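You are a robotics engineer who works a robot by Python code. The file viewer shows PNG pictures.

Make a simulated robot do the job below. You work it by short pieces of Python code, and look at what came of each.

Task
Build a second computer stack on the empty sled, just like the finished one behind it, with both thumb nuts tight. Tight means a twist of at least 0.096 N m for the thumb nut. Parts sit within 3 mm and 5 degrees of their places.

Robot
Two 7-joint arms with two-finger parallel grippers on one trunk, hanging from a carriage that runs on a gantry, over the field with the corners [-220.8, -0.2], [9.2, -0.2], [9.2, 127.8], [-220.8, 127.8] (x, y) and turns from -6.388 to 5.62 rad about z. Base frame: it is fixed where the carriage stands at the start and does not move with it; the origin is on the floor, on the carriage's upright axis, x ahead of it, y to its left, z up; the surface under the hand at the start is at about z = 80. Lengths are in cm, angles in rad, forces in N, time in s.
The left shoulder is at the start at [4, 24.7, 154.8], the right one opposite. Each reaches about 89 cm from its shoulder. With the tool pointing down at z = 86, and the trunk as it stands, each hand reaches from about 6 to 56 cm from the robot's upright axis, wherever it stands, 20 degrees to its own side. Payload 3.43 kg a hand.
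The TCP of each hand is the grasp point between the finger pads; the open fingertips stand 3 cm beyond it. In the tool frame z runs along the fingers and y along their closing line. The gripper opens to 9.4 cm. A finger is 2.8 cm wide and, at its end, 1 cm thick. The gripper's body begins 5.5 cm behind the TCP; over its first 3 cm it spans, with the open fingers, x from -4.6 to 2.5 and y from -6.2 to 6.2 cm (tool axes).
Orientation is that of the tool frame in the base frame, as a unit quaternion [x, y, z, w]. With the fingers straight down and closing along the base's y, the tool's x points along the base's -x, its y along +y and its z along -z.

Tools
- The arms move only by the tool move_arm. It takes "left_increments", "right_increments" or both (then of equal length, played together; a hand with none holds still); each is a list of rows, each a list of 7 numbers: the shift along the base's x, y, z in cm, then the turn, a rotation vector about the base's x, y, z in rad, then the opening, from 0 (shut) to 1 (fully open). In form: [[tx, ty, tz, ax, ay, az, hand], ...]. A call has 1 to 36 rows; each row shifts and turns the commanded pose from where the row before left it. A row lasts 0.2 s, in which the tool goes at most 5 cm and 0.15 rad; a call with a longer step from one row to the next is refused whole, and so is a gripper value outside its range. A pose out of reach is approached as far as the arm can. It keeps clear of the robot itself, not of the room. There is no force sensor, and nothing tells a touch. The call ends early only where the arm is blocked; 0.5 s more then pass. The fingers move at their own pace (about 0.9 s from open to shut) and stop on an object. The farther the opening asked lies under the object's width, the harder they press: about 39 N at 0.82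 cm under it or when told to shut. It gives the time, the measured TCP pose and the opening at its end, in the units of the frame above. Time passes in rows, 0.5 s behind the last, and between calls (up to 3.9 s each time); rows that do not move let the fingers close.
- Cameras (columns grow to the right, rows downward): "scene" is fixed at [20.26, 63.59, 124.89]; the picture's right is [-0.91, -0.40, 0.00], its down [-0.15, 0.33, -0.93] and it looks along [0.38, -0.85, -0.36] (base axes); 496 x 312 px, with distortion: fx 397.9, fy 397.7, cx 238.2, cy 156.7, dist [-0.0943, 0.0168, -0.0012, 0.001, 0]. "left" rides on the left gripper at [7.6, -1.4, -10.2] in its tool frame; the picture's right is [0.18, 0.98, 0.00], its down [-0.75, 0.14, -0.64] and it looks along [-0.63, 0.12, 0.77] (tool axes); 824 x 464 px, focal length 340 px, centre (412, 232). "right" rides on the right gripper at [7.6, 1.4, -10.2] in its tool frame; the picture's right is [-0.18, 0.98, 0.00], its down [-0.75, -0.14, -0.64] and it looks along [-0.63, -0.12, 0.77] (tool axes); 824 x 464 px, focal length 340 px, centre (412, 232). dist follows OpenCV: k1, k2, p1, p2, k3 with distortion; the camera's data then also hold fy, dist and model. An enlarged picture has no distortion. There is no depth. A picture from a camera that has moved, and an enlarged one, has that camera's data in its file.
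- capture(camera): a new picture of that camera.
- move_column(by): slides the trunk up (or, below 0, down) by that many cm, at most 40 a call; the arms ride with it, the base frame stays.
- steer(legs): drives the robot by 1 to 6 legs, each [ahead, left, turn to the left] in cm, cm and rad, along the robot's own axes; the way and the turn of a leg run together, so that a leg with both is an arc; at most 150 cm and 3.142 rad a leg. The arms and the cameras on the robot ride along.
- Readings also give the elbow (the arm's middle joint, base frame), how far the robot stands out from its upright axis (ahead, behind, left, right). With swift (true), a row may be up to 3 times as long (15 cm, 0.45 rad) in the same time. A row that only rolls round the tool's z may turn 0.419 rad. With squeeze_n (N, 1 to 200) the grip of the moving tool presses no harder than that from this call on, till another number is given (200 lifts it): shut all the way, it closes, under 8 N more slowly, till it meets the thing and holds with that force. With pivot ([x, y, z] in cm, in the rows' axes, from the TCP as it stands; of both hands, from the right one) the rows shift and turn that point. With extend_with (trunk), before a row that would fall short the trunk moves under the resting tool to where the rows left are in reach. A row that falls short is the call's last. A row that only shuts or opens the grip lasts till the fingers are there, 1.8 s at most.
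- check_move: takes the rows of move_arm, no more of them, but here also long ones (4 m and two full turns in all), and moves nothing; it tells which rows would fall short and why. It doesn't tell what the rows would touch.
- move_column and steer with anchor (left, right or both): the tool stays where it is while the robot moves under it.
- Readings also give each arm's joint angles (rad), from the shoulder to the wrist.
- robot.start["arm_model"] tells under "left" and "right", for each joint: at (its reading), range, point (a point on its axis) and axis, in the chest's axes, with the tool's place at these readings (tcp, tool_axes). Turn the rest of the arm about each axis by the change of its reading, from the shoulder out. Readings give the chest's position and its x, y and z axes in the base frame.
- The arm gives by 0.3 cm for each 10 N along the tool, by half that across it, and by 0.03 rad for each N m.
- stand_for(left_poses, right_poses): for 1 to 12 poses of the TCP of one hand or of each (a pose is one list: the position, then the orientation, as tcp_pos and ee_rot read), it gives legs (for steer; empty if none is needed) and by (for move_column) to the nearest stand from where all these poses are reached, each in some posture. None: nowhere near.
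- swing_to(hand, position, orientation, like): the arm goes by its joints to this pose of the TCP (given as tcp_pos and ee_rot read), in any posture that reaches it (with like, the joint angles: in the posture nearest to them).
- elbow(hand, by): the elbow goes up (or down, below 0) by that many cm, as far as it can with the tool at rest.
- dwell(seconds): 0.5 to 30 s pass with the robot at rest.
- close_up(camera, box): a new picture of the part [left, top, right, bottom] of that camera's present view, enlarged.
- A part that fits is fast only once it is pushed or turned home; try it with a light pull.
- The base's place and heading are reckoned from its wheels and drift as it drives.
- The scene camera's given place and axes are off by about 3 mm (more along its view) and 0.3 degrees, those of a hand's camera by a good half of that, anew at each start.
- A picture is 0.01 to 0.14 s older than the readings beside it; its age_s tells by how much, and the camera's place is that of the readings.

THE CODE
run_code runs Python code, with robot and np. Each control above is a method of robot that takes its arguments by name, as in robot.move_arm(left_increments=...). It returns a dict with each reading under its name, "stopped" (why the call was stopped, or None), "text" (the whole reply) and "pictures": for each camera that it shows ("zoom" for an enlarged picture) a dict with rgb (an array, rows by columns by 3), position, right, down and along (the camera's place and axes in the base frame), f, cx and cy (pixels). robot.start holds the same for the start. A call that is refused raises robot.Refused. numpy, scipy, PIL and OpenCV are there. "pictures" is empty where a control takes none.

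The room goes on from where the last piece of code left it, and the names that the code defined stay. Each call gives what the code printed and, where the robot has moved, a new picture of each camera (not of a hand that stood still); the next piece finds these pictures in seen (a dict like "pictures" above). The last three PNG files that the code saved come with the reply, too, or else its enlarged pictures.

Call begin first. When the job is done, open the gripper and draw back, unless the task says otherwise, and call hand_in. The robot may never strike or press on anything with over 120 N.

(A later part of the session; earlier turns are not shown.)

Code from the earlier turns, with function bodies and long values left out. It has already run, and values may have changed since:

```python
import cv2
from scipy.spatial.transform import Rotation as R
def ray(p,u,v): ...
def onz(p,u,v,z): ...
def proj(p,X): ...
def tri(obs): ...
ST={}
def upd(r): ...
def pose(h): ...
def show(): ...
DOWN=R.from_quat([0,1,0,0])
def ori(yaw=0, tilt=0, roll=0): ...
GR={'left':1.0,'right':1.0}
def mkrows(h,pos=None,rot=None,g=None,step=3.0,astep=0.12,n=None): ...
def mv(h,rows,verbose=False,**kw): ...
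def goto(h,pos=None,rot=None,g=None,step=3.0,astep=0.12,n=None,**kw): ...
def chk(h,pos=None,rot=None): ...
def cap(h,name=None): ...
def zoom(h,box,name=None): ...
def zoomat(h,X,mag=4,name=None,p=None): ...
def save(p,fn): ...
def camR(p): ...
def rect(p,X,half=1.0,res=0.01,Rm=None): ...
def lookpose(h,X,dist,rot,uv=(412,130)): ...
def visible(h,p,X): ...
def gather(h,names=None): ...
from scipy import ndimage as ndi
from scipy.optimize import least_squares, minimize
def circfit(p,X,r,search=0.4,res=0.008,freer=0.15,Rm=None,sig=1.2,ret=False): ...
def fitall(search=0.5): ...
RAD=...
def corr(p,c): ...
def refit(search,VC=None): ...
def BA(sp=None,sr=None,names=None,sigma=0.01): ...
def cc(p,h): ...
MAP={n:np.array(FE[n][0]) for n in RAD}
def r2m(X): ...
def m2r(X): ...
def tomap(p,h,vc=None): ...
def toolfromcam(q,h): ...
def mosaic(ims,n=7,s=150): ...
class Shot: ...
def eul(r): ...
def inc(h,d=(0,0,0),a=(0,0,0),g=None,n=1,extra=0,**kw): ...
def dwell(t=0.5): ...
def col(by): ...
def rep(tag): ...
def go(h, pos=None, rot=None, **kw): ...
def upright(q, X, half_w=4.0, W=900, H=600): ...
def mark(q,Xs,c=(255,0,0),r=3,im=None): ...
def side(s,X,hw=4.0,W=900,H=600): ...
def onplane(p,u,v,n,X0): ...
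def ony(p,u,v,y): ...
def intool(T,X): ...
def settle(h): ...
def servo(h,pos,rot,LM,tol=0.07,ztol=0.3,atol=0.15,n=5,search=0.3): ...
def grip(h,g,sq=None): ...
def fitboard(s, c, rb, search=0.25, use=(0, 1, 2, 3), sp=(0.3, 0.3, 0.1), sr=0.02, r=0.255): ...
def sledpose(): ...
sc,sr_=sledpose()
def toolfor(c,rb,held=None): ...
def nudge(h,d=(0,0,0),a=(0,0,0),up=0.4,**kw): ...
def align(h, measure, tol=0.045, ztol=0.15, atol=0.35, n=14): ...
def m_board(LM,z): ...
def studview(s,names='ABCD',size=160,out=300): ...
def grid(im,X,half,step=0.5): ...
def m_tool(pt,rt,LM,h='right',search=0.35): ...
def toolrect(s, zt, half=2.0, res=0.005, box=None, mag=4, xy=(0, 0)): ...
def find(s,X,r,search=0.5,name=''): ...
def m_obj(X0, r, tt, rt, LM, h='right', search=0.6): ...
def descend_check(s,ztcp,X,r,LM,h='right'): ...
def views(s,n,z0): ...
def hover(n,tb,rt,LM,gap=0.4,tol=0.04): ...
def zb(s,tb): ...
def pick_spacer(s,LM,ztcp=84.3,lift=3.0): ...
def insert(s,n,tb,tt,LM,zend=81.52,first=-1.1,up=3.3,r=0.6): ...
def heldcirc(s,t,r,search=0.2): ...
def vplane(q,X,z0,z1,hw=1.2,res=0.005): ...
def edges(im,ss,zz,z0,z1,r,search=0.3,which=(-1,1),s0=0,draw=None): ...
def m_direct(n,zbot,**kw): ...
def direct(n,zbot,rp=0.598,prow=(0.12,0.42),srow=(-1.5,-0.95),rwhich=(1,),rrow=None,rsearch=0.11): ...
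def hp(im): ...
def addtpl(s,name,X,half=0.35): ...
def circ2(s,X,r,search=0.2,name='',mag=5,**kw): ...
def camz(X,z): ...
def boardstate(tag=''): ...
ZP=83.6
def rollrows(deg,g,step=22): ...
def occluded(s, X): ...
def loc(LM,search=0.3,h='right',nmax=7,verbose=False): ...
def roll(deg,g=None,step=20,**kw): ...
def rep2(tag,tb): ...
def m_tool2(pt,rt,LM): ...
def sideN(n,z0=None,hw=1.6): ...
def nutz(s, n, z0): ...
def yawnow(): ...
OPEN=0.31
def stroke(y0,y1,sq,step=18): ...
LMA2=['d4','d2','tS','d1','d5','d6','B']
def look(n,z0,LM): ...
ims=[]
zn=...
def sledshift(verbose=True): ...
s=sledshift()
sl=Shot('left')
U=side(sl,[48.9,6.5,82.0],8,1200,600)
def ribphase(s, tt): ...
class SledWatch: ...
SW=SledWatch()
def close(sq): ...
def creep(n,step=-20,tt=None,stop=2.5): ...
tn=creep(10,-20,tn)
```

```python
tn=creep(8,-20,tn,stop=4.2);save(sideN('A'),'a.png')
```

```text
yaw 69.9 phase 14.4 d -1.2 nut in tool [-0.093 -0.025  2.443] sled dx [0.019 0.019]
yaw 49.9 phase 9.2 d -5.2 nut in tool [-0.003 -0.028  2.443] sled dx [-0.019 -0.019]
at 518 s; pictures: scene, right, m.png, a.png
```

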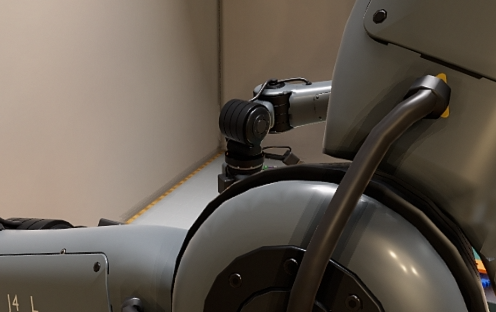

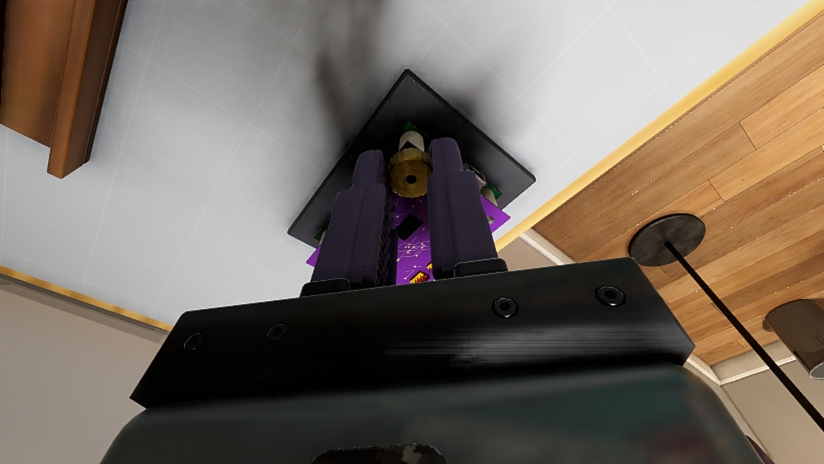

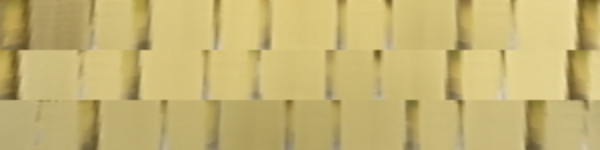

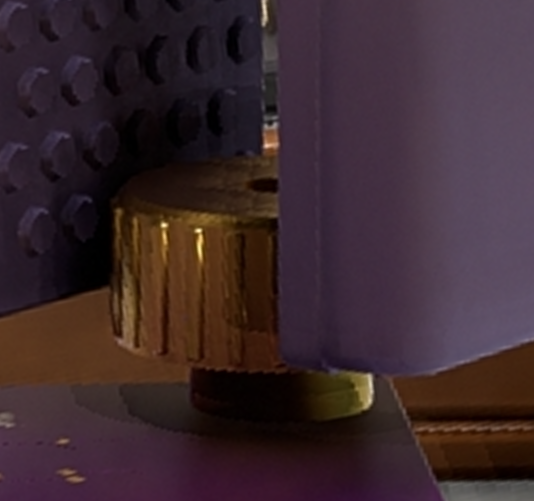

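```python
print(close(7))
tn=creep(7,-20,tn,stop=9);save(sideN('A'),'a.png')
```

```text
1.96
yaw 30.3 phase 0.5 d +6.2 nut in tool [-0.08  -0.029  2.443] sled dx [-0.019 -0.039]
yaw 9.9 phase 0.8 d +0.4 nut in tool [-0.076 -0.03   2.443] sled dx [-0.019 -0.039]
yaw -9.6 phase 1.2 d +0.4 nut in tool [-0.067 -0.028  2.443] sled dx [-0.019 -0.019]
yaw -30.0 phase 0.8 d -0.4 nut in tool [-0.063 -0.026  2.443] sled dx [-0.019 -0.039]
yaw -49.9 phase 0.0 d -0.8 nut in tool [-0.061 -0.027  2.443] sled dx [-0.019 -0.019]
yaw -69.8 phase 14.5 d -0.5 nut in tool [ 0.007 -0.029  2.443] sled dx [0.    0.019]
yaw -90.2 phase 9.1 d -5.5 nut in tool [-0.067 -0.026  2.443] sled dx [-0.019 -0.019]
at 529 s; pictures: scene, right, m.png, a.png
```

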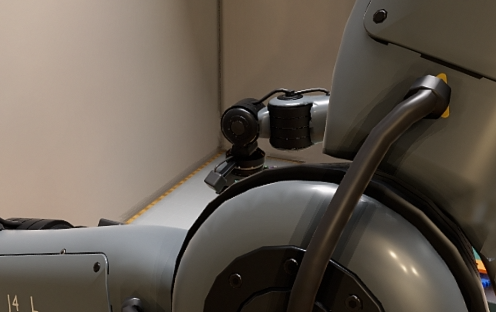

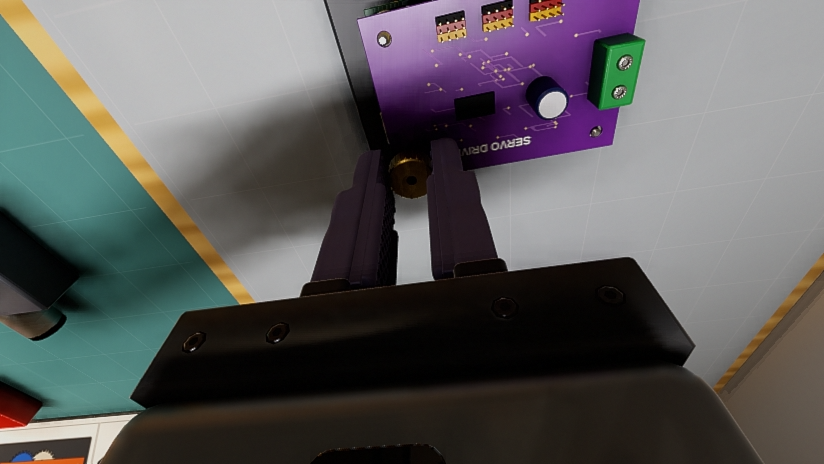

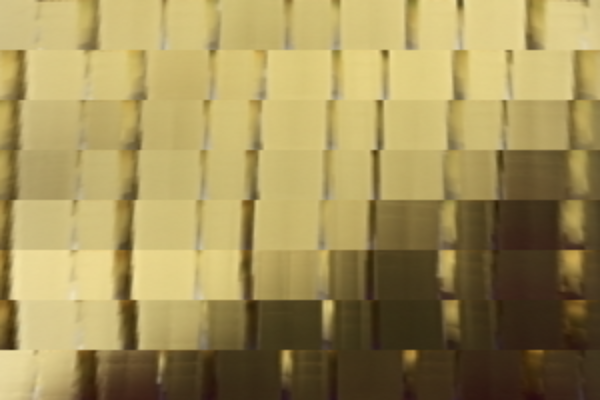

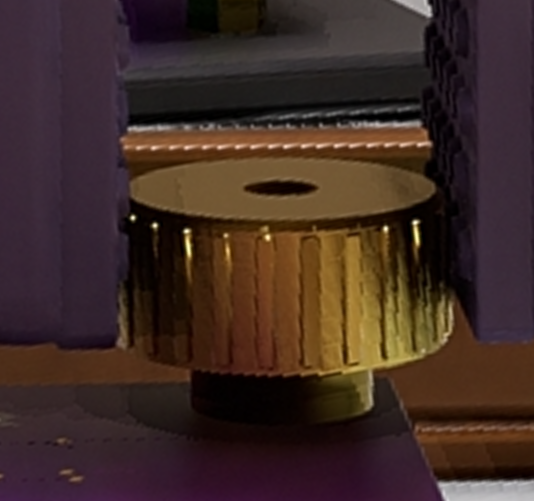

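```python
grip('right',OPEN);roll(50-yawnow());print(close(7))
tn=creep(7,-20,tn,stop=9);save(sideN('A'),'a.png')
```

```text
width 2.96
1.93
yaw 29.8 phase 12.0 d -1.6 nut in tool [-0.014 -0.017  2.443] sled dx [-0.019 -0.019]
yaw 9.9 phase 8.3 d -3.7 nut in tool [-0.047 -0.024  2.443] sled dx [-0.019 -0.019]
yaw -10.0 phase 5.1 d -3.2 nut in tool [-0.017 -0.024  2.443] sled dx [-0.039 -0.039]
yaw -29.9 phase 0.4 d -4.7 nut in tool [ 0.025 -0.022  2.443] sled dx [-0.019 -0.039]
yaw -49.8 phase 10.0 d -5.4 nut in tool [-0.037 -0.02   2.443] sled dx [0.019 0.019]
yaw -70.0 phase 4.1 d -5.9 nut in tool [-0.007 -0.025  2.443] sled dx [0.    0.019]
yaw -90.0 phase 13.5 d -5.5 nut in tool [-0.093 -0.024  2.443] sled dx [0.019 0.019]
at 547 s; pictures: scene, m.png, a.png
```

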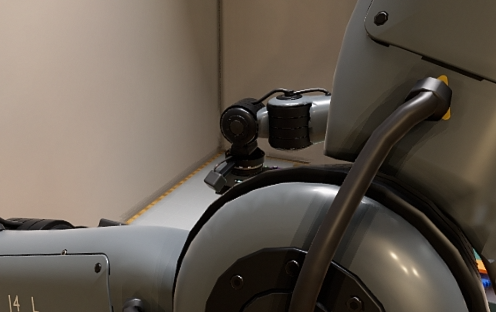

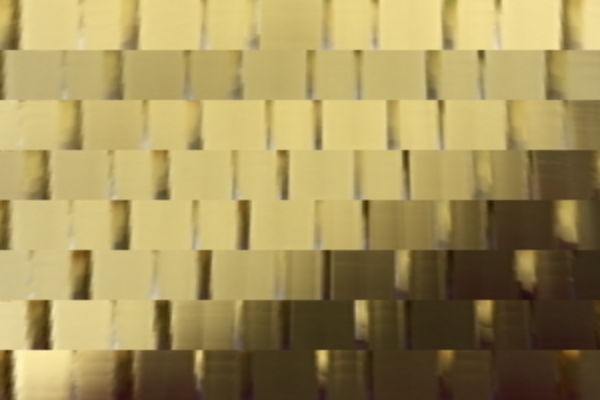

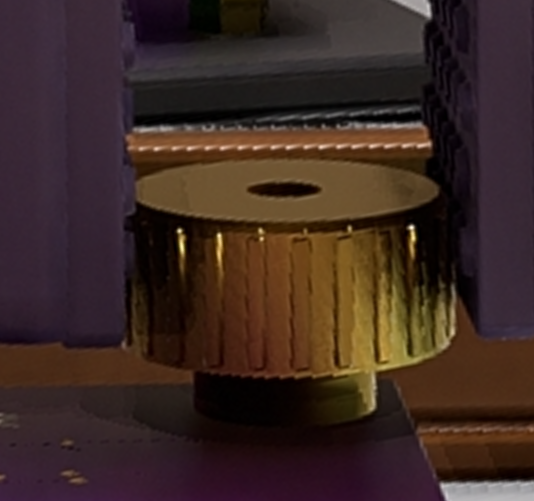

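```python
def snapset(boxes,h='right'):
    return [zoom(h,b) for b in boxes]
def motion(A,B,zs,masks=None):
    # small camera motion between two sets of enlarged pictures; returns base-frame rotation and shift of the tool
    Pts=[];Q=[];idx=[];cams=[]
    for k,(a,b,zf) in enumerate(zip(A,B,zs)):
        q=tomap(a,'right');cams.append(q)
        def pre(im):
            L=np.log(cv2.cvtColor(im,cv2.COLOR_RGB2GRAY).astype(np.float32)+12);L=ndi.gaussian_filter(L,1.0)-ndi.gaussian_filter(L,8);return np.clip(128+L*250,0,255).astype(np.uint8)
        ga,gb=pre(a['rgb']),pre(b['rgb']);p0=cv2.goodFeaturesToTrack(ga,200,0.03,12,blockSize=7)
        if p0 is None: continue
        p1,st,_=cv2.calcOpticalFlowPyrLK(ga,gb,p0,None,winSize=(21,21),maxLevel=3);p2,st2,_=cv2.calcOpticalFlowPyrLK(gb,ga,p1,None,winSize=(21,21),maxLevel=3)
        for u,v,w,o1,o2 in zip(p0[:,0],p1[:,0],p2[:,0],st[:,0],st2[:,0]):
            if not(o1 and o2) or np.linalg.norm(u-w)>0.3: continue
            X=zf(q,u[0]+.5,u[1]+.5)
            if X is None: continue
            Pts.append(X);Q.append(v+.5);idx.append(k)
    Pts,Q,idx=np.array(Pts),np.array(Q),np.array(idx);T=toolfromcam(cams[0],'right')
    def res(x):
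        Rr=R.from_rotvec(x[3:]);X=Rr.inv().apply(Pts-T[0]-x[:3])+T[0];o=np.zeros_like(Q,dtype=float)
        for k in set(idx): o[idx==k]=proj(cams[k],X[idx==k])-Q[idx==k]
        return o.ravel()
    x=least_squares(res,np.zeros(6),loss='soft_l1',f_scale=1,x_scale=[.1]*3+[.005]*3).x
    sol=least_squares(res,x,loss='cauchy',f_scale=0.3,x_scale=[.1]*3+[.005]*3);x=sol.x;e=res(x);sg=1.48*np.median(np.abs(e));sd=sg*np.sqrt(np.diag(np.linalg.inv(sol.jac.T@sol.jac)))
    return x,sd,len(Pts),sg
def z_board(q,u,v):
    X=onz(q,u,v,ZP);d=X[:2]-sc[:2]
    return X if (-2.8<d[0]<2.9 and -2.9<d[1]<1.9 and not(d[0]>0.7 and -1.9<d[1]<0.6)) else None
def z_table(q,u,v): return onz(q,u,v,79.95)
BX=[[410,35,610,148],[0,0,200,113],[90,130,290,243],[690,290,824,365]]
def z_tape(q,u,v):
    X=onz(q,u,v,79.95);T=toolfromcam(q,'right');return X if (28<X[0]<34 or X[0]>70 or X[1]<-42) and X[0]<73.2 and X[1]>-45.5 else None
ZF=[z_board,z_tape,z_tape,z_tape]
def report(A,B,tag):
    for nm,sel in(('board',[0]),('all',[0,1,2,3])):
        x,sd,n,sg=motion([A[i] for i in sel],[B[i] for i in sel],[ZF[i] for i in sel]);print(tag,nm,'shift',x[:3],'rot mrad',x[3:]*1000,'+-',round(sd[5]*1000,2),'n',n,'px',round(sg,2),' twist N m',round(-x[5]/0.03,3))
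A0=snapset(BX);dwell(2);A1=snapset(BX);report(A0,A1,'hold')
grip('right',OPEN);dwell(1);A2=snapset(BX);report(A1,A2,'release')
save(np.vstack([np.hstack([a['rgb'] for a in A1[:2]]),np.hstack([a['rgb'] for a in A1[2:]])]),'a.png')
```

```text
hold board shift [0.    0.002 0.   ] rot mrad [-0.161 -0.132 -0.433] +- 0.01 n 85 px 0.02  twist N m 0.014
hold all shift [-0.001 -0.001 -0.001] rot mrad [ 0.31  -0.431 -0.22 ] +- 0.01 n 94 px 0.05  twist N m 0.007
width 2.92
release board shift [0.021 0.01  0.013] rot mrad [ 3.471 -8.251 -0.007] +- 0.03 n 80 px 0.05  twist N m 0.0
release all shift [0.022 0.011 0.013] rot mrad [ 3.303 -7.923 -0.239] +- 0.02 n 88 px 0.07  twist N m 0.008
at 553 s; pictures: scene, right, a.png
```

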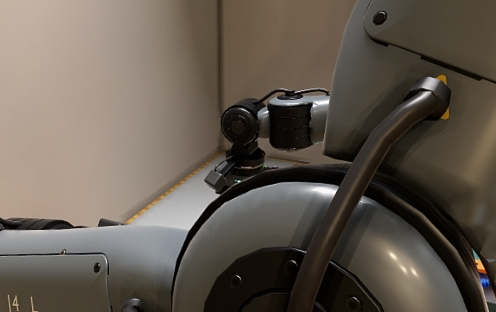

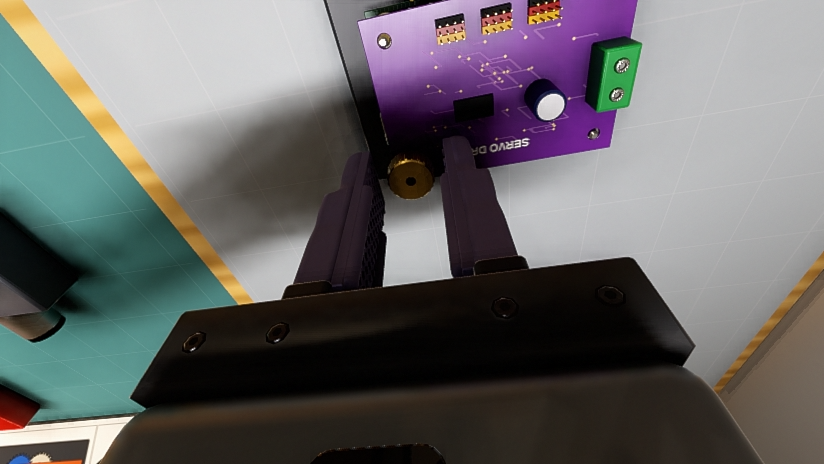

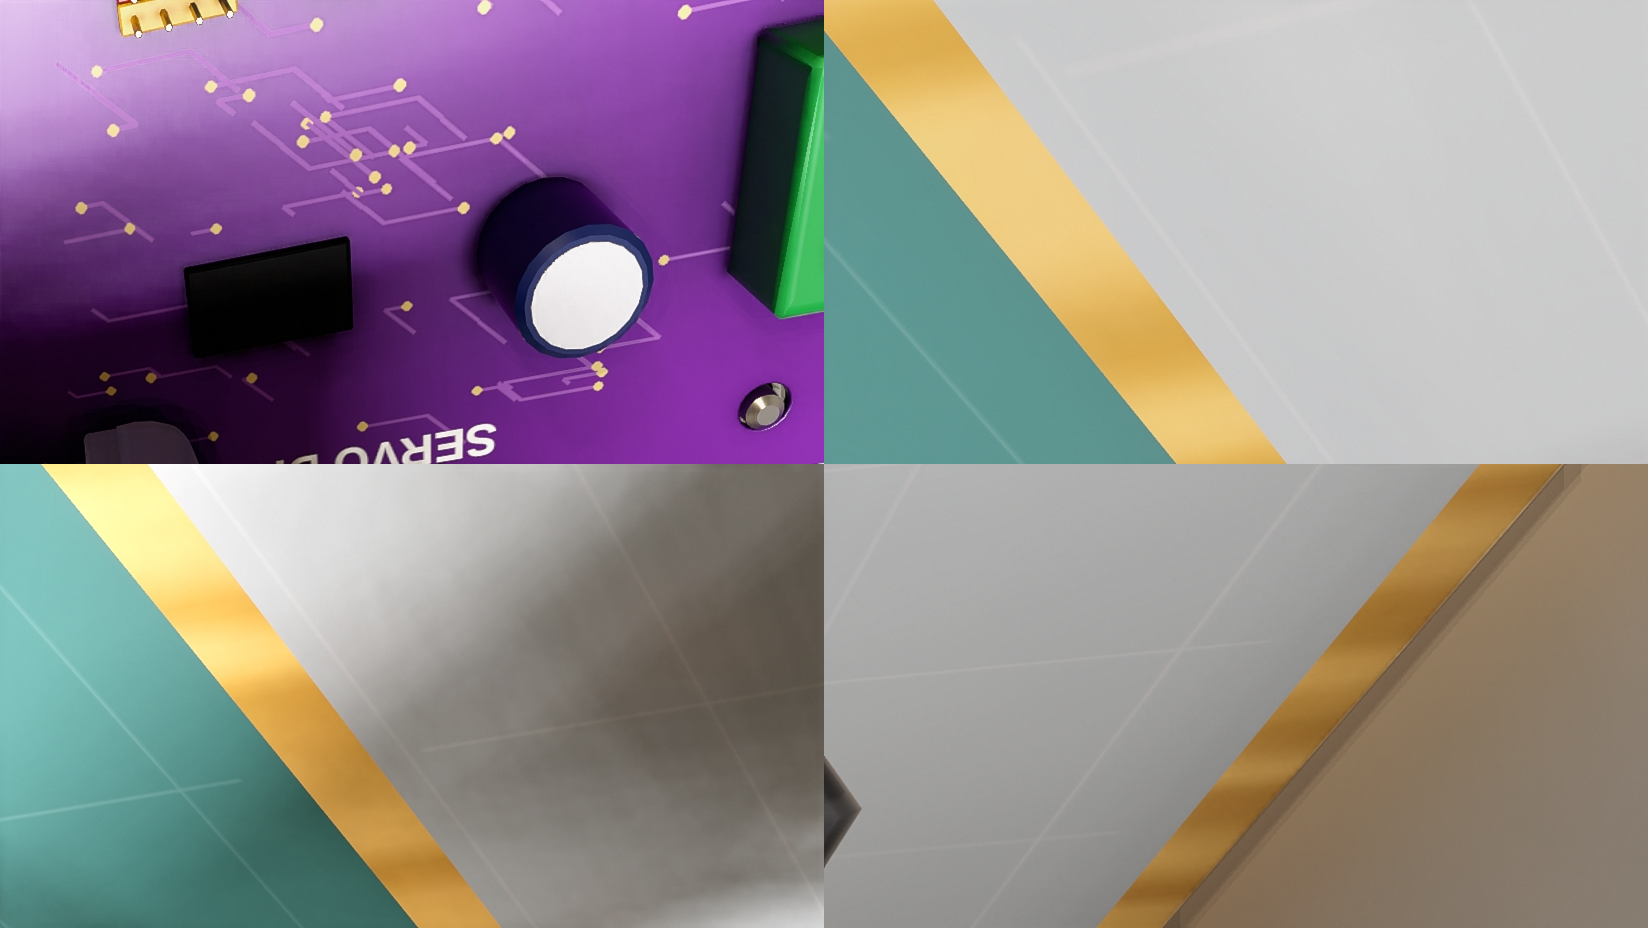

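```python
def twist_test(sq,deg=-10,n=2,extra=0,box=None,zf=None,waits=(0.5,0.5,1.0),pivot=None,openg=None):
    box=box or BX[0];zf=zf or z_board;openg=openg or OPEN
    if sq: close(sq)
    g=GR['right'];kw={} if pivot is None else dict(pivot=pivot)
    mv('right',[[0,0,0,0,0,float(np.radians(deg)/n),g]]*n+[[0,0,0,0,0,0,g]]*extra,**kw)
    ts=[ST['clock']];Z=[zoom('right',box)]
    for w in waits: dwell(w);ts.append(ST['clock']);Z.append(zoom('right',box))
    if sq: mv('right',[[0,0,0,0,0,0,openg]])
    dwell(1.5);ref=zoom('right',box);out=[]
    for t,z in zip(ts,Z):
        x,sd,n_,sg=motion([z],[ref],[zf]);out.append(-x[5]/0.03);print(f'  sq {sq} t+{t-ts[0]:.1f} age {z["age_s"]:.2f} twist {-x[5]/0.03:.3f} N m  rot',x[3:]*1000,'shift',x[:3],n_,round(sg,2))
    return out
roll(-72-yawnow())
twist_test(0);roll(-72-yawnow());twist_test(0,extra=1);roll(-72-yawnow());twist_test(7,extra=1);print(SW())
```

```text
sq 0 t+0.0 age 0.02 twist 0.035 N m  rot [-0.208 -0.735 -1.049] shift [ 0.    -0.015 -0.008] 74 0.06
  sq 0 t+0.5 age 0.03 twist -0.015 N m  rot [-0.146 -0.555  0.457] shift [-0.003 -0.01  -0.007] 69 0.04
  sq 0 t+1.0 age 0.04 twist -0.000 N m  rot [-0.381  0.419  0.013] shift [-0.001  0.003  0.   ] 68 0.04
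  sq 0 t+2.0 age 0.04 twist 0.001 N m  rot [-0.05   0.244 -0.029] shift [0.001 0.001 0.002] 77 0.02
  sq 0 t+0.0 age 0.05 twist 0.084 N m  rot [ 0.028 -0.219 -2.509] shift [ 0.001 -0.006 -0.003] 100 0.06
  sq 0 t+0.5 age 0.02 twist -0.019 N m  rot [-0.104 -0.448  0.557] shift [-0.004 -0.008 -0.006] 99 0.05
  sq 0 t+1.0 age 0.03 twist -0.000 N m  rot [-0.204  0.359  0.006] shift [-0.002  0.003 -0.   ] 97 0.04
  sq 0 t+2.0 age 0.03 twist 0.000 N m  rot [-0.059  0.181 -0.004] shift [0.    0.002 0.001] 90 0.02
  sq 7 t+0.0 age 0.04 twist 0.160 N m  rot [-0.746  0.623 -4.796] shift [0.058 0.019 0.014] 75 0.05
  sq 7 t+0.5 age 0.05 twist 0.001 N m  rot [-0.231  0.317 -0.016] shift [0.056 0.014 0.014] 76 0.04
  sq 7 t+1.0 age 0.03 twist 0.000 N m  rot [-0.165  0.272 -0.015] shift [0.056 0.014 0.013] 78 0.05
  sq 7 t+2.0 age 0.02 twist 0.001 N m  rot [-0.109  0.315 -0.016] shift [0.056 0.014 0.014] 75 0.05
[-0.039 -0.039]
at 573 s; pictures: scene, right, 2325_zoom.png, 2328_zoom.png, 2329_zoom.png
```

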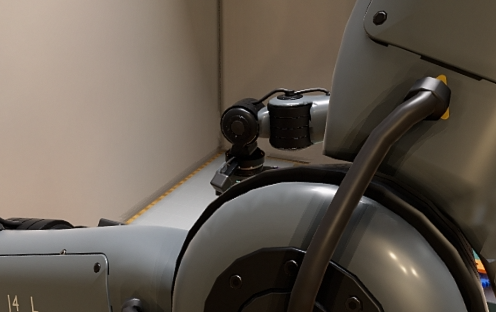

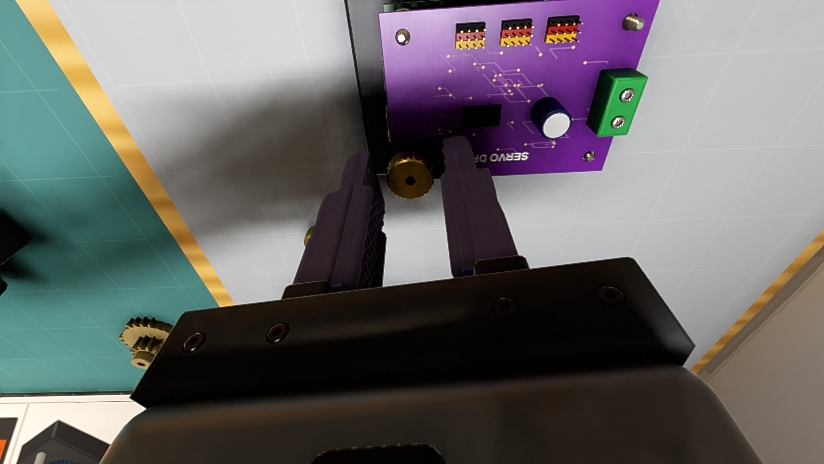

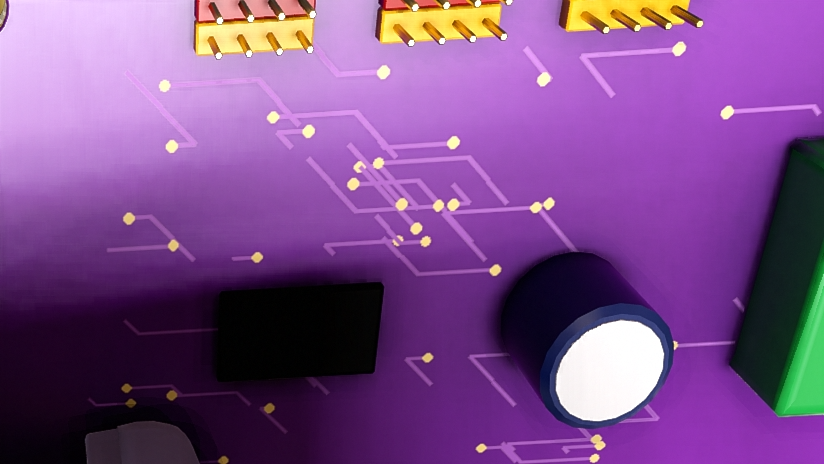

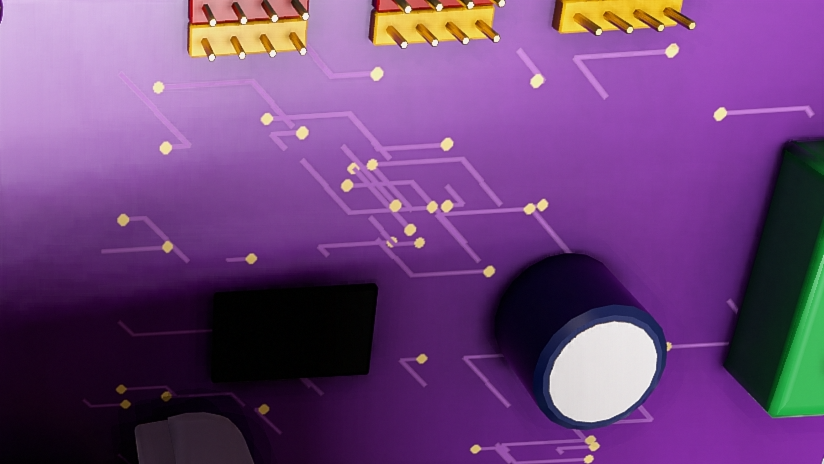

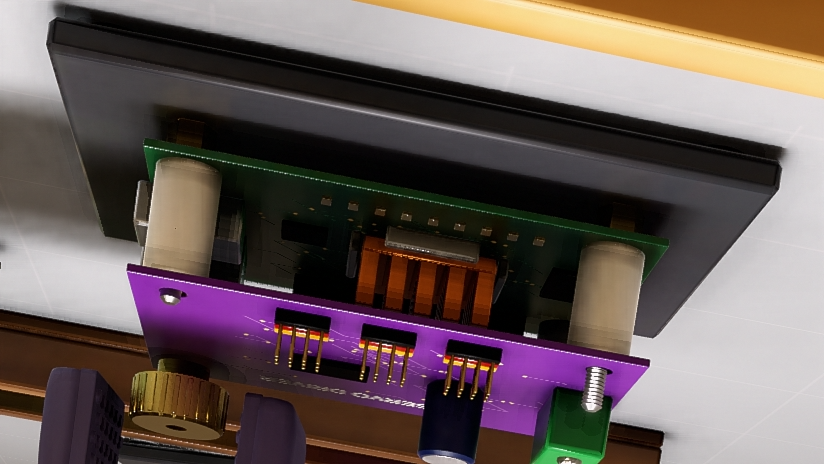

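```python
s,zn=look('A',84.92,LMA2);col(84.62-(s.tool()[0][2]-3));dwell(1)
def slide_test(sq,steps=(-0.35,-0.2,-0.15),box=None):
    box=box or BX[0];close(sq);dwell(0.5);z0=zoom('right',box);tot=0;Z=[z0]
    for d in steps:
        col(d);tot+=d;dwell(0.5);z=zoom('right',box);x=motion([Z[-1]],[z],[z_board])[0];Z.append(z);print(f'  column {d:.2f} tool moved',x[:3])
    dwell(2);z=zoom('right',box);print('  creep in 2 s',motion([Z[-1]],[z],[z_board])[0][:3])
    mv('right',[[0,0,0,0,0,0,OPEN]]);dwell(1.5);z2=zoom('right',box);x=motion([Z[-1]],[z2],[z_board])[0];print('  spring-back',x[:3],'force N',-x[2]/0.03)
    col(-tot);dwell(0.5)
slide_test(7);print(SW())
```

```text
nut top 84.947 (res 0.010) axis off [0.084 0.086] tip z 84.39 tilt [-0.001  0.002] yaw -82.5 lm 0.042 t 572.5
  column -0.35 tool moved [-0.004  0.016 -0.213]
  column -0.20 tool moved [-0.008  0.011 -0.13 ]
  column -0.15 tool moved [ 0.     0.006 -0.122]
  creep in 2 s [ 0.     0.001 -0.005]
  spring-back [ 0.003 -0.003 -0.205] force N 6.834723351813424
[0.039 0.039]
at 586 s; pictures: scene, 2353_zoom.png, 2356_zoom.png, 2359_zoom.png
```

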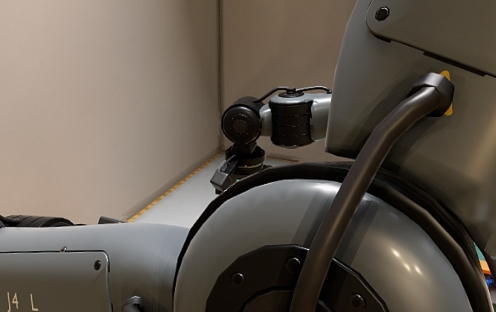

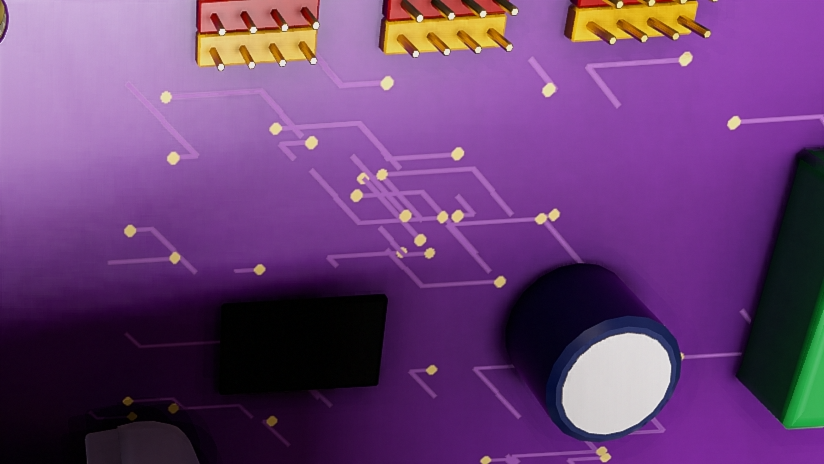

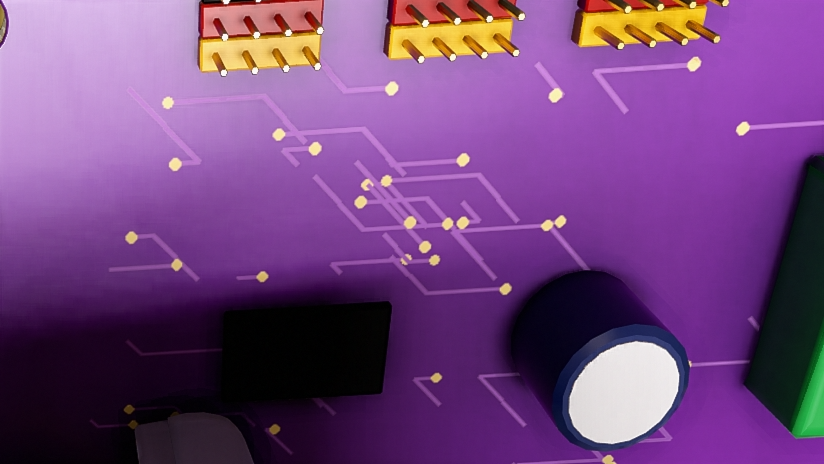

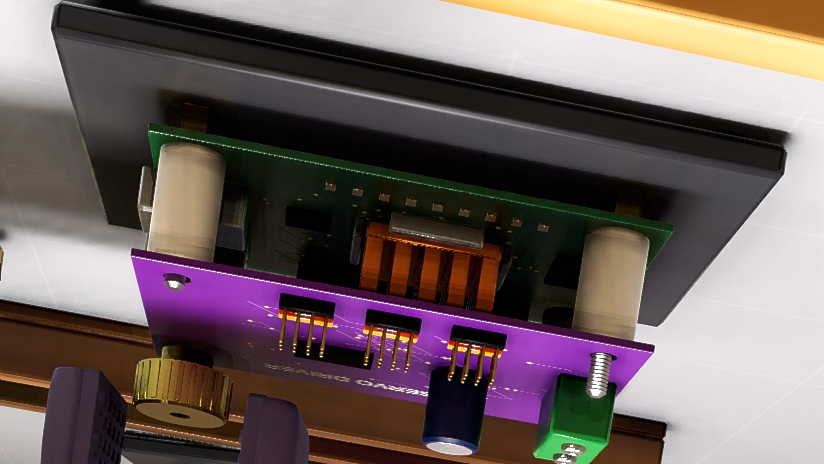

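```python
def tighten(sq,n,step,tt,stop_sled=0.25,pivot=None):
    print('width',close(sq));ph0,c,im=ribphase(Shot('right'),tt);sw0=SW();tot=0;y0=yawnow();strips=[im]
    for i in range(n):
        g=GR['right'];kw={} if pivot is None else dict(pivot=pivot())
        mv('right',[[0,0,0,0,0,float(np.radians(step)/2),g]]*2+[[0,0,0,0,0,0,g]],**kw);dwell(0.5)
        ph,c,im=ribphase(Shot('right'),c);sw=SW();y=yawnow();d=(ph-ph0-step/2+7.5)%15-7.5+step/2;ph0=ph;turn=(y0-y)+d;tot+=turn;y0=y;strips.append(im)
        print(f'yaw {y:.1f} slip {-d:+.1f} nut turned {turn:+.1f} total {tot:.1f} in tool',c[:2],'sled dx',sw-sw0)
        if np.abs(sw-sw0).max()>stop_sled: print('sled moves');break
    save(cv2.resize(np.vstack(strips),None,fx=2,fy=1),'m.png');return c
roll(10-yawnow());col(-0.25);dwell()
nudge('right',(-0.06,-0.06,0),up=0.2)
SW=SledWatch();tn=np.array([0,-0.02,2.45])
tn=tighten(15,10,-6,tn)
```

```text
width 1.93
yaw 4.2 slip +5.7 nut turned -0.1 total -0.1 in tool [-0.029 -0.027] sled dx [-0.019  0.   ]
yaw -1.7 slip +4.3 nut turned +1.6 total 1.5 in tool [-0.09  -0.026] sled dx [-0.019  0.   ]
yaw -7.8 slip +3.3 nut turned +2.8 total 4.3 in tool [-0.105 -0.024] sled dx [-0.019 -0.039]
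yaw -13.8 slip +5.5 nut turned +0.4 total 4.7 in tool [-0.012 -0.019] sled dx [-0.058 -0.058]
yaw -19.7 slip +5.6 nut turned +0.3 total 5.0 in tool [-0.026 -0.022] sled dx [-0.039 -0.039]
yaw -25.8 slip +6.1 nut turned +0.0 total 5.0 in tool [-0.05 -0.02] sled dx [-0.058 -0.058]
yaw -31.8 slip +5.8 nut turned +0.2 total 5.2 in tool [-0.113 -0.021] sled dx [-0.019 -0.039]
yaw -37.6 slip +5.4 nut turned +0.4 total 5.6 in tool [-0.038 -0.016] sled dx [-0.039 -0.039]
yaw -43.9 slip +6.5 nut turned -0.1 total 5.5 in tool [-0.025 -0.016] sled dx [-0.039 -0.058]
yaw -50.0 slip +6.2 nut turned -0.2 total 5.3 in tool [ 0.057 -0.014] sled dx [-0.058 -0.058]
at 606 s; pictures: scene, right, m.png
```

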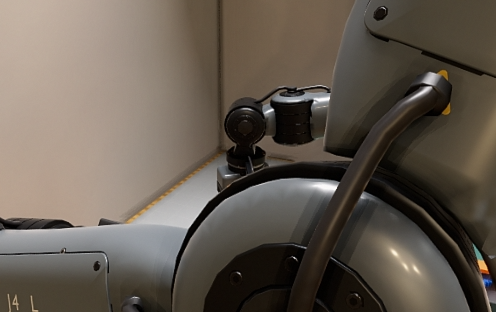

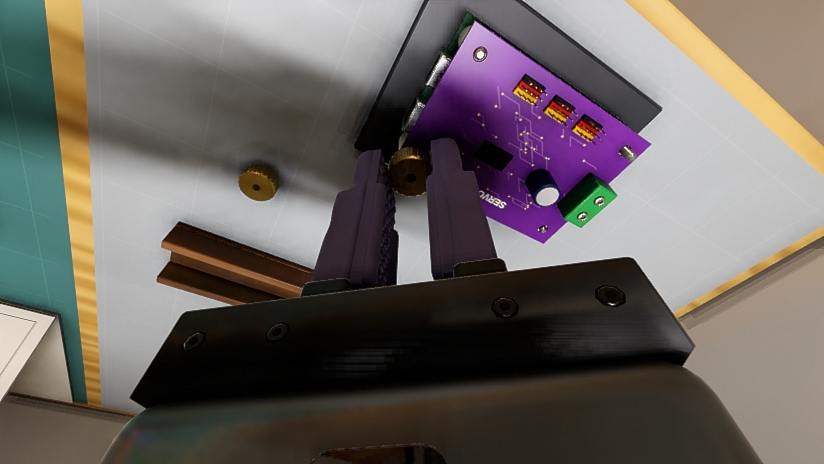

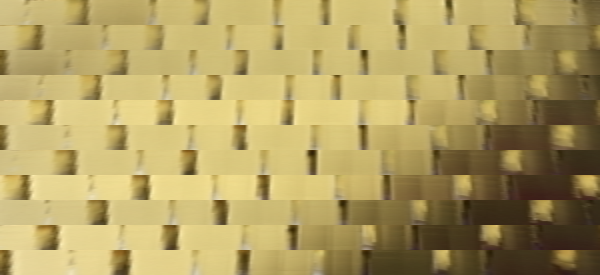

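```python
grip('right',OPEN);roll(-82-yawnow());s,zn=look('A',84.92,LMA2);col(84.58-(s.tool()[0][2]-3));dwell(1)
def slide_test(sq,steps=(-0.4,-0.25,-0.2),box=None,openg=None):
    box=box or BX[0];print('width',close(sq));dwell(0.5);z0=zoom('right',box);tot=0;mov=0;Z=[z0];F=[]
    for d in steps:
        col(d);tot+=d;dwell(0.5);z=zoom('right',box);x=motion([Z[-1]],[z],[z_board])[0];Z.append(z);mov+=x[2];F.append((mov-tot)/0.03);print(f'  column {tot:.2f} tool moved {mov:.3f} -> force {F[-1]:.1f} N')
    col(mov-tot);dwell(0.5)
    mv('right',[[0,0,0,0,0,0,openg or OPEN]]);dwell(0.8)
    col(-mov);dwell(0.5);return F
slide_test(15);print(SW())
```

```text
width 2.91
nut top 84.899 (res 0.005) axis off [0.08  0.079] tip z 84.35 tilt [0.003 0.006] yaw -81.8 lm 0.063 t 609.7
width 1.9
  column -0.40 tool moved -0.149 -> force 8.4 N
  column -0.65 tool moved -0.386 -> force 8.8 N
  column -0.85 tool moved -0.530 -> force 10.7 N
[-0.097 -0.097]
at 621 s; pictures: scene, right, 2446_zoom.png, 2449_zoom.png, 2456_zoom.png
```

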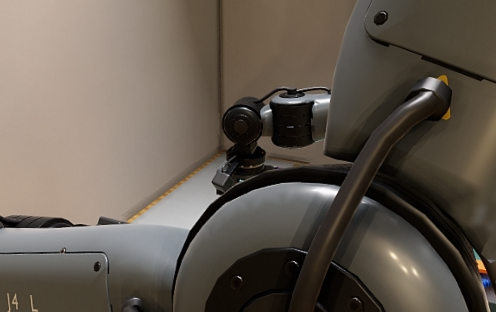

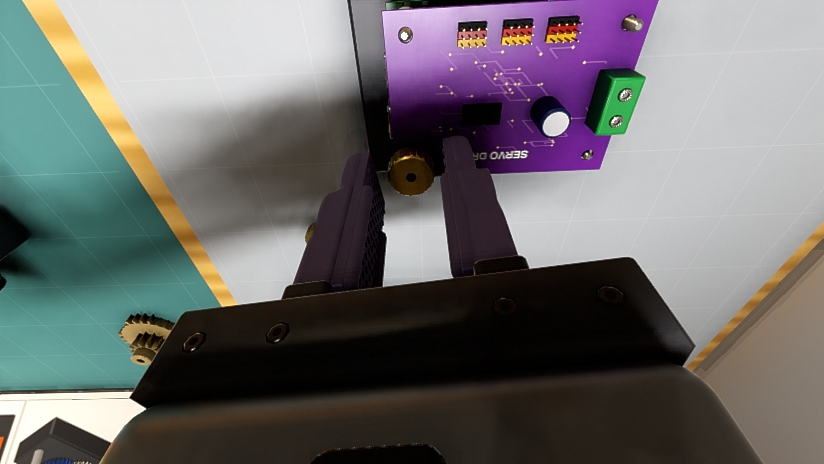

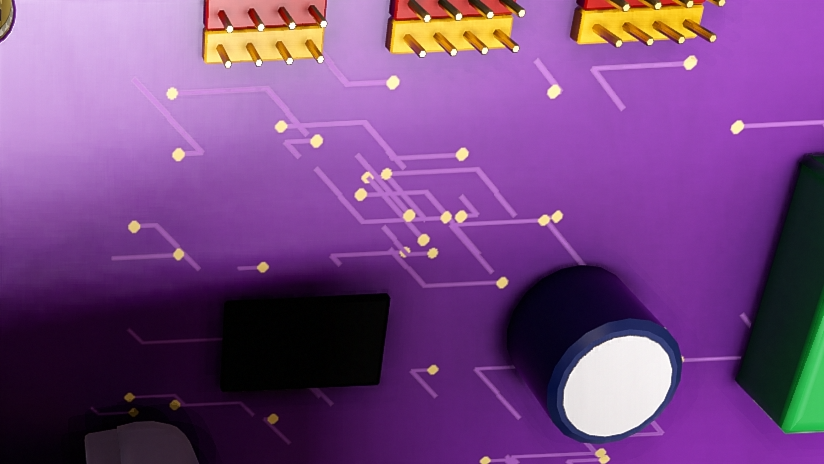

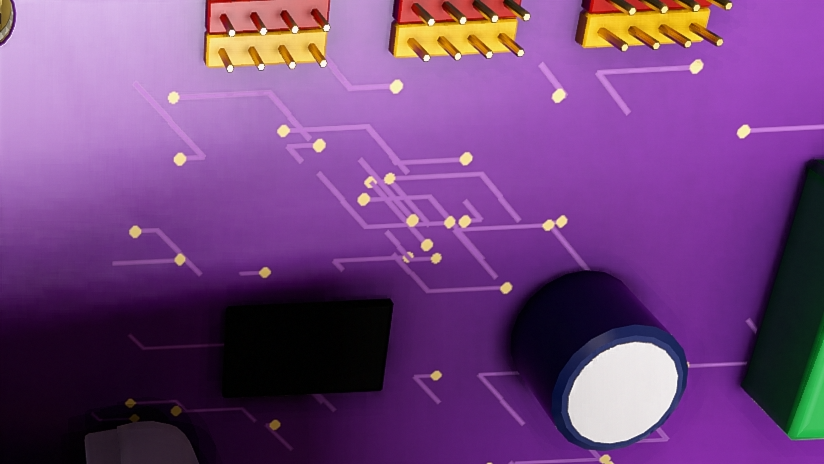

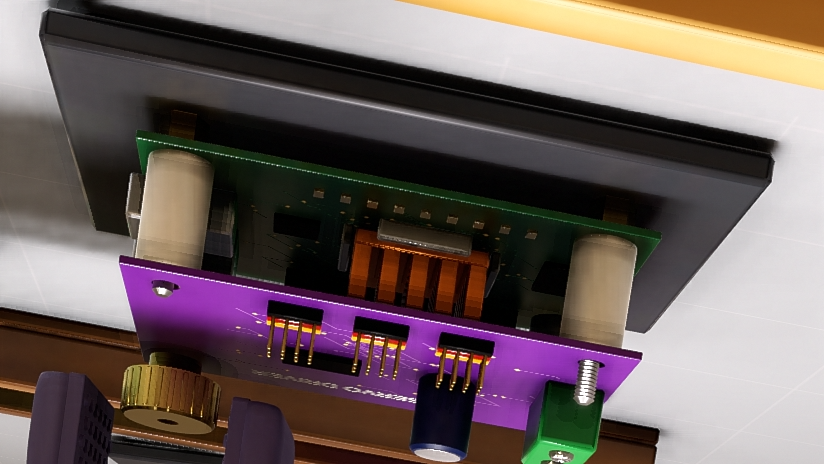

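```python
s,zn=look('A',84.92,LMA2);col(84.3-(s.tool()[0][2]-3));roll(-10-yawnow())
nudge('right',(-0.04,-0.04,0),up=0.2)
SW=SledWatch();tn=np.array([0,-0.02,2.4])
tn=tighten(26,10,-6,tn)
```

```text
nut top 85.319 (res 0.179) axis off [-0.198 -0.182] tip z 84.74 tilt [ 0.001 -0.003] yaw -82.0 lm 0.082 t 620.8
width 1.91
yaw -15.6 slip +1.6 nut turned +3.8 total 3.8 in tool [-0.217 -0.042] sled dx [0.039 0.039]
yaw -21.9 slip +5.9 nut turned +0.4 total 4.2 in tool [-0.217 -0.046] sled dx [0.039 0.019]
yaw -27.7 slip +6.0 nut turned -0.2 total 4.0 in tool [-0.215 -0.047] sled dx [0.039 0.039]
yaw -33.7 slip +6.3 nut turned -0.2 total 3.7 in tool [-0.179 -0.046] sled dx [0.058 0.039]
yaw -39.6 slip +5.5 nut turned +0.4 total 4.1 in tool [-0.19  -0.047] sled dx [0.058 0.058]
yaw -45.6 slip +2.3 nut turned +3.7 total 7.9 in tool [-0.18  -0.047] sled dx [0.058 0.058]
yaw -51.7 slip +5.3 nut turned +0.8 total 8.7 in tool [-0.131 -0.043] sled dx [0.078 0.039]
yaw -57.7 slip +6.2 nut turned -0.2 total 8.5 in tool [-0.069 -0.042] sled dx [0.039 0.039]
yaw -63.9 slip +6.4 nut turned -0.2 total 8.2 in tool [-0.169 -0.043] sled dx [0.039 0.039]
yaw -69.8 slip +6.3 nut turned -0.4 total 7.8 in tool [-0.178 -0.046] sled dx [0.078 0.078]
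at 639 s; pictures: scene, right, left, m.png
```

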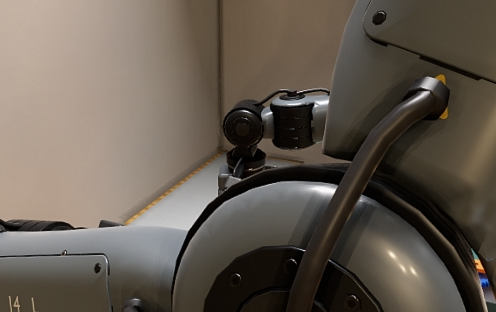

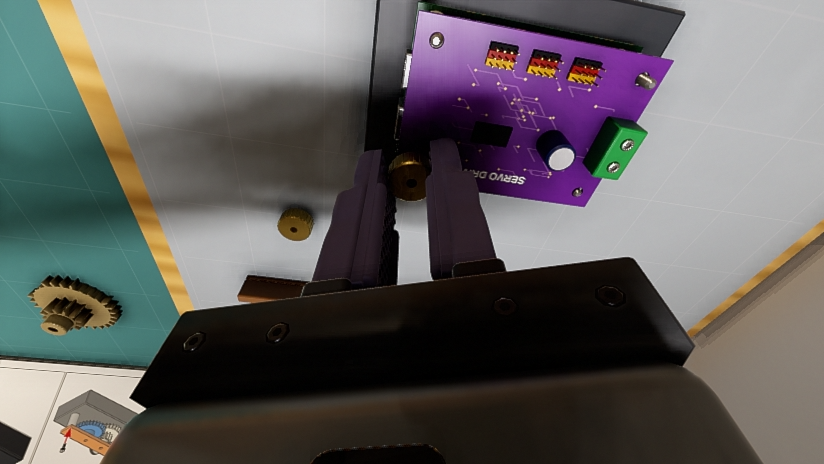

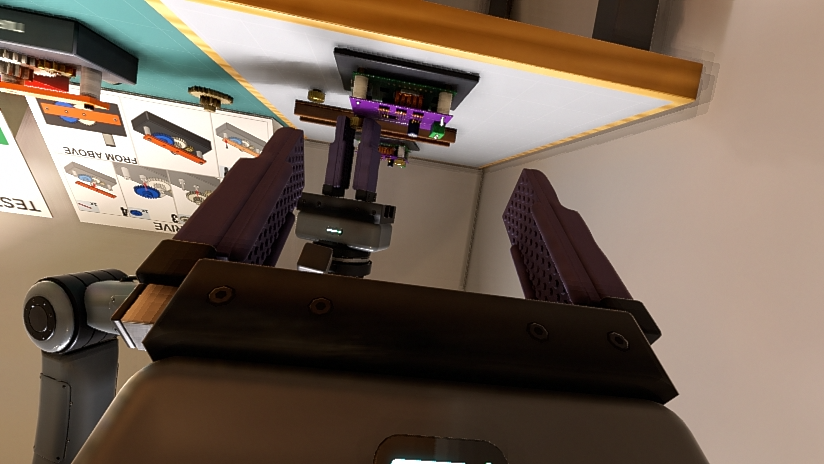

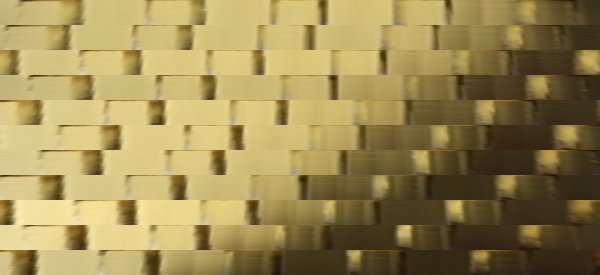

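```python
grip('right',OPEN);col(0.4);roll(-82-yawnow())
SLED=['A','B','C','D','sc1','gA','gB','tS','tR','d1','d2','d3','d4','d5','d6']
MAP0={n:MAP[n].copy() for n in SLED};sc0=sc.copy();SX=np.zeros(3)
def resled(fixed=('nut2',),search=0.7):
    global SX,sc
    s=loc(list(fixed));s.vis=[];A=[];B=[]
    for n in['tS','d1','d2','d3','d4','d5','d6']:
        if visible('right',s.cam(),MAP[n]) and not occluded(s,MAP[n]):
            F=s.circ(MAP[n],RAD[n],search,n,mag=4)
            if F['score']>0.6: A.append(MAP0[n][:2]);B.append(F['X'][:2])
    A,B=np.array(A),np.array(B)
    def tf(x,Pn): c,s_=np.cos(x[2]),np.sin(x[2]);d=Pn-sc0[:2];return sc0[:2]+x[:2]+d@np.array([[c,s_],[-s_,c]])
    o=least_squares(lambda x:(tf(x,A)-B).ravel(),SX,loss='cauchy',f_scale=0.03);SX=o.x
    for n in SLED: MAP[n][:2]=tf(SX,MAP0[n][:2])
    sc=sc0.copy();sc[:2]+=SX[:2]
    print('sled shift',SX[:2],'turn deg',round(np.degrees(SX[2]),2),'n',len(A),'res',np.abs(o.fun).max().round(3),s.err);return s
s=resled();save(mosaic(s.vis),'m.png');s,zn=look('A',84.9,LMA2)
```

```text
width 2.88
sled shift [-0.275 -0.348] turn deg -0.85 n 6 res 0.029 {}
nut top 84.939 (res 0.030) axis off [0.029 0.025] tip z 84.49 tilt [ 0.001 -0.003] yaw -81.6 lm 0.042 t 642.7
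at 643 s; pictures: scene, right, left, m.png
```

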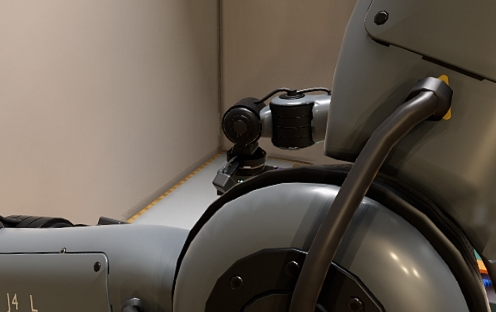

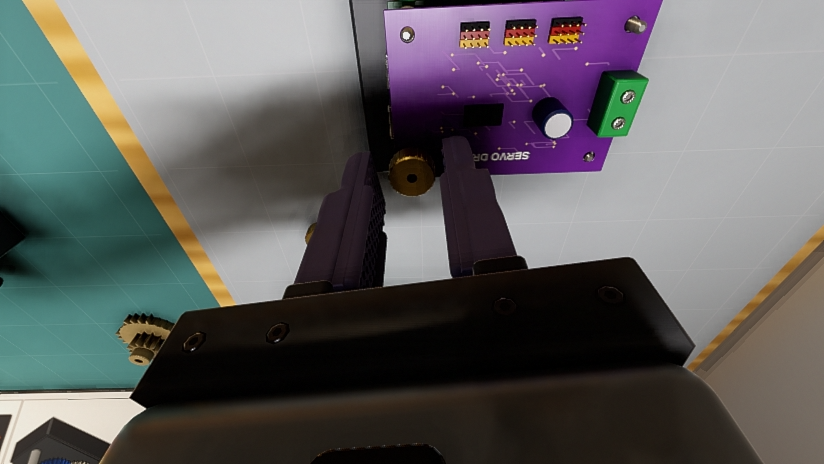

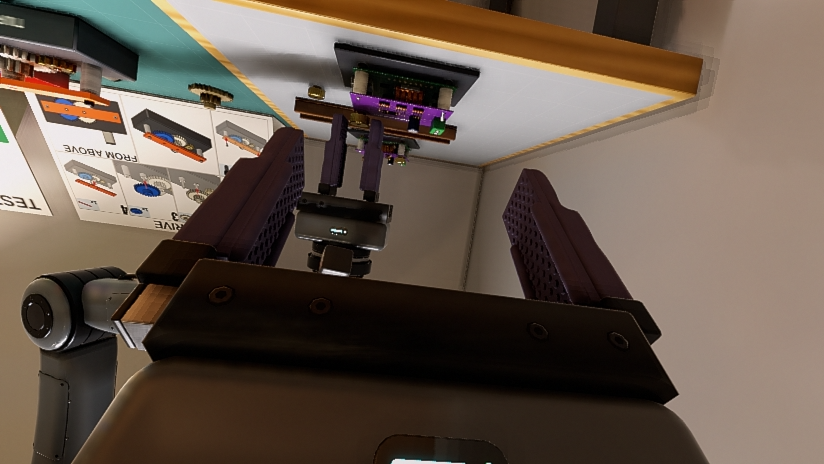

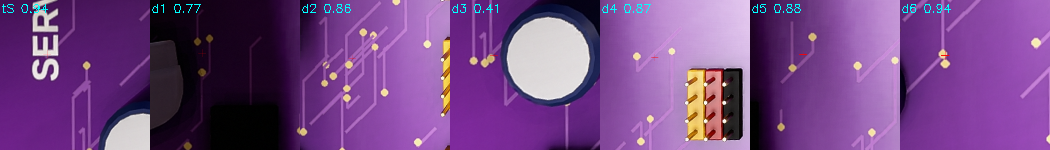

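```python
col(0.08);dwell(1);F=slide_test(26,steps=(-0.4,-0.25,-0.2,-0.15));s,zn=look('A',84.9,LMA2)
```

```text
width 1.9
  column -0.40 tool moved -0.041 -> force 12.0 N
  column -0.65 tool moved -0.276 -> force 12.5 N
  column -0.85 tool moved -0.469 -> force 12.7 N
  column -1.00 tool moved -0.619 -> force 12.7 N
nut top 84.941 (res 0.032) axis off [0.107 0.05 ] tip z 84.59 tilt [-0.001 -0.003] yaw -81.4 lm 0.044 t 655.0
at 655 s; pictures: scene, 2568_zoom.png, 2569_zoom.png, 2570_zoom.png
```

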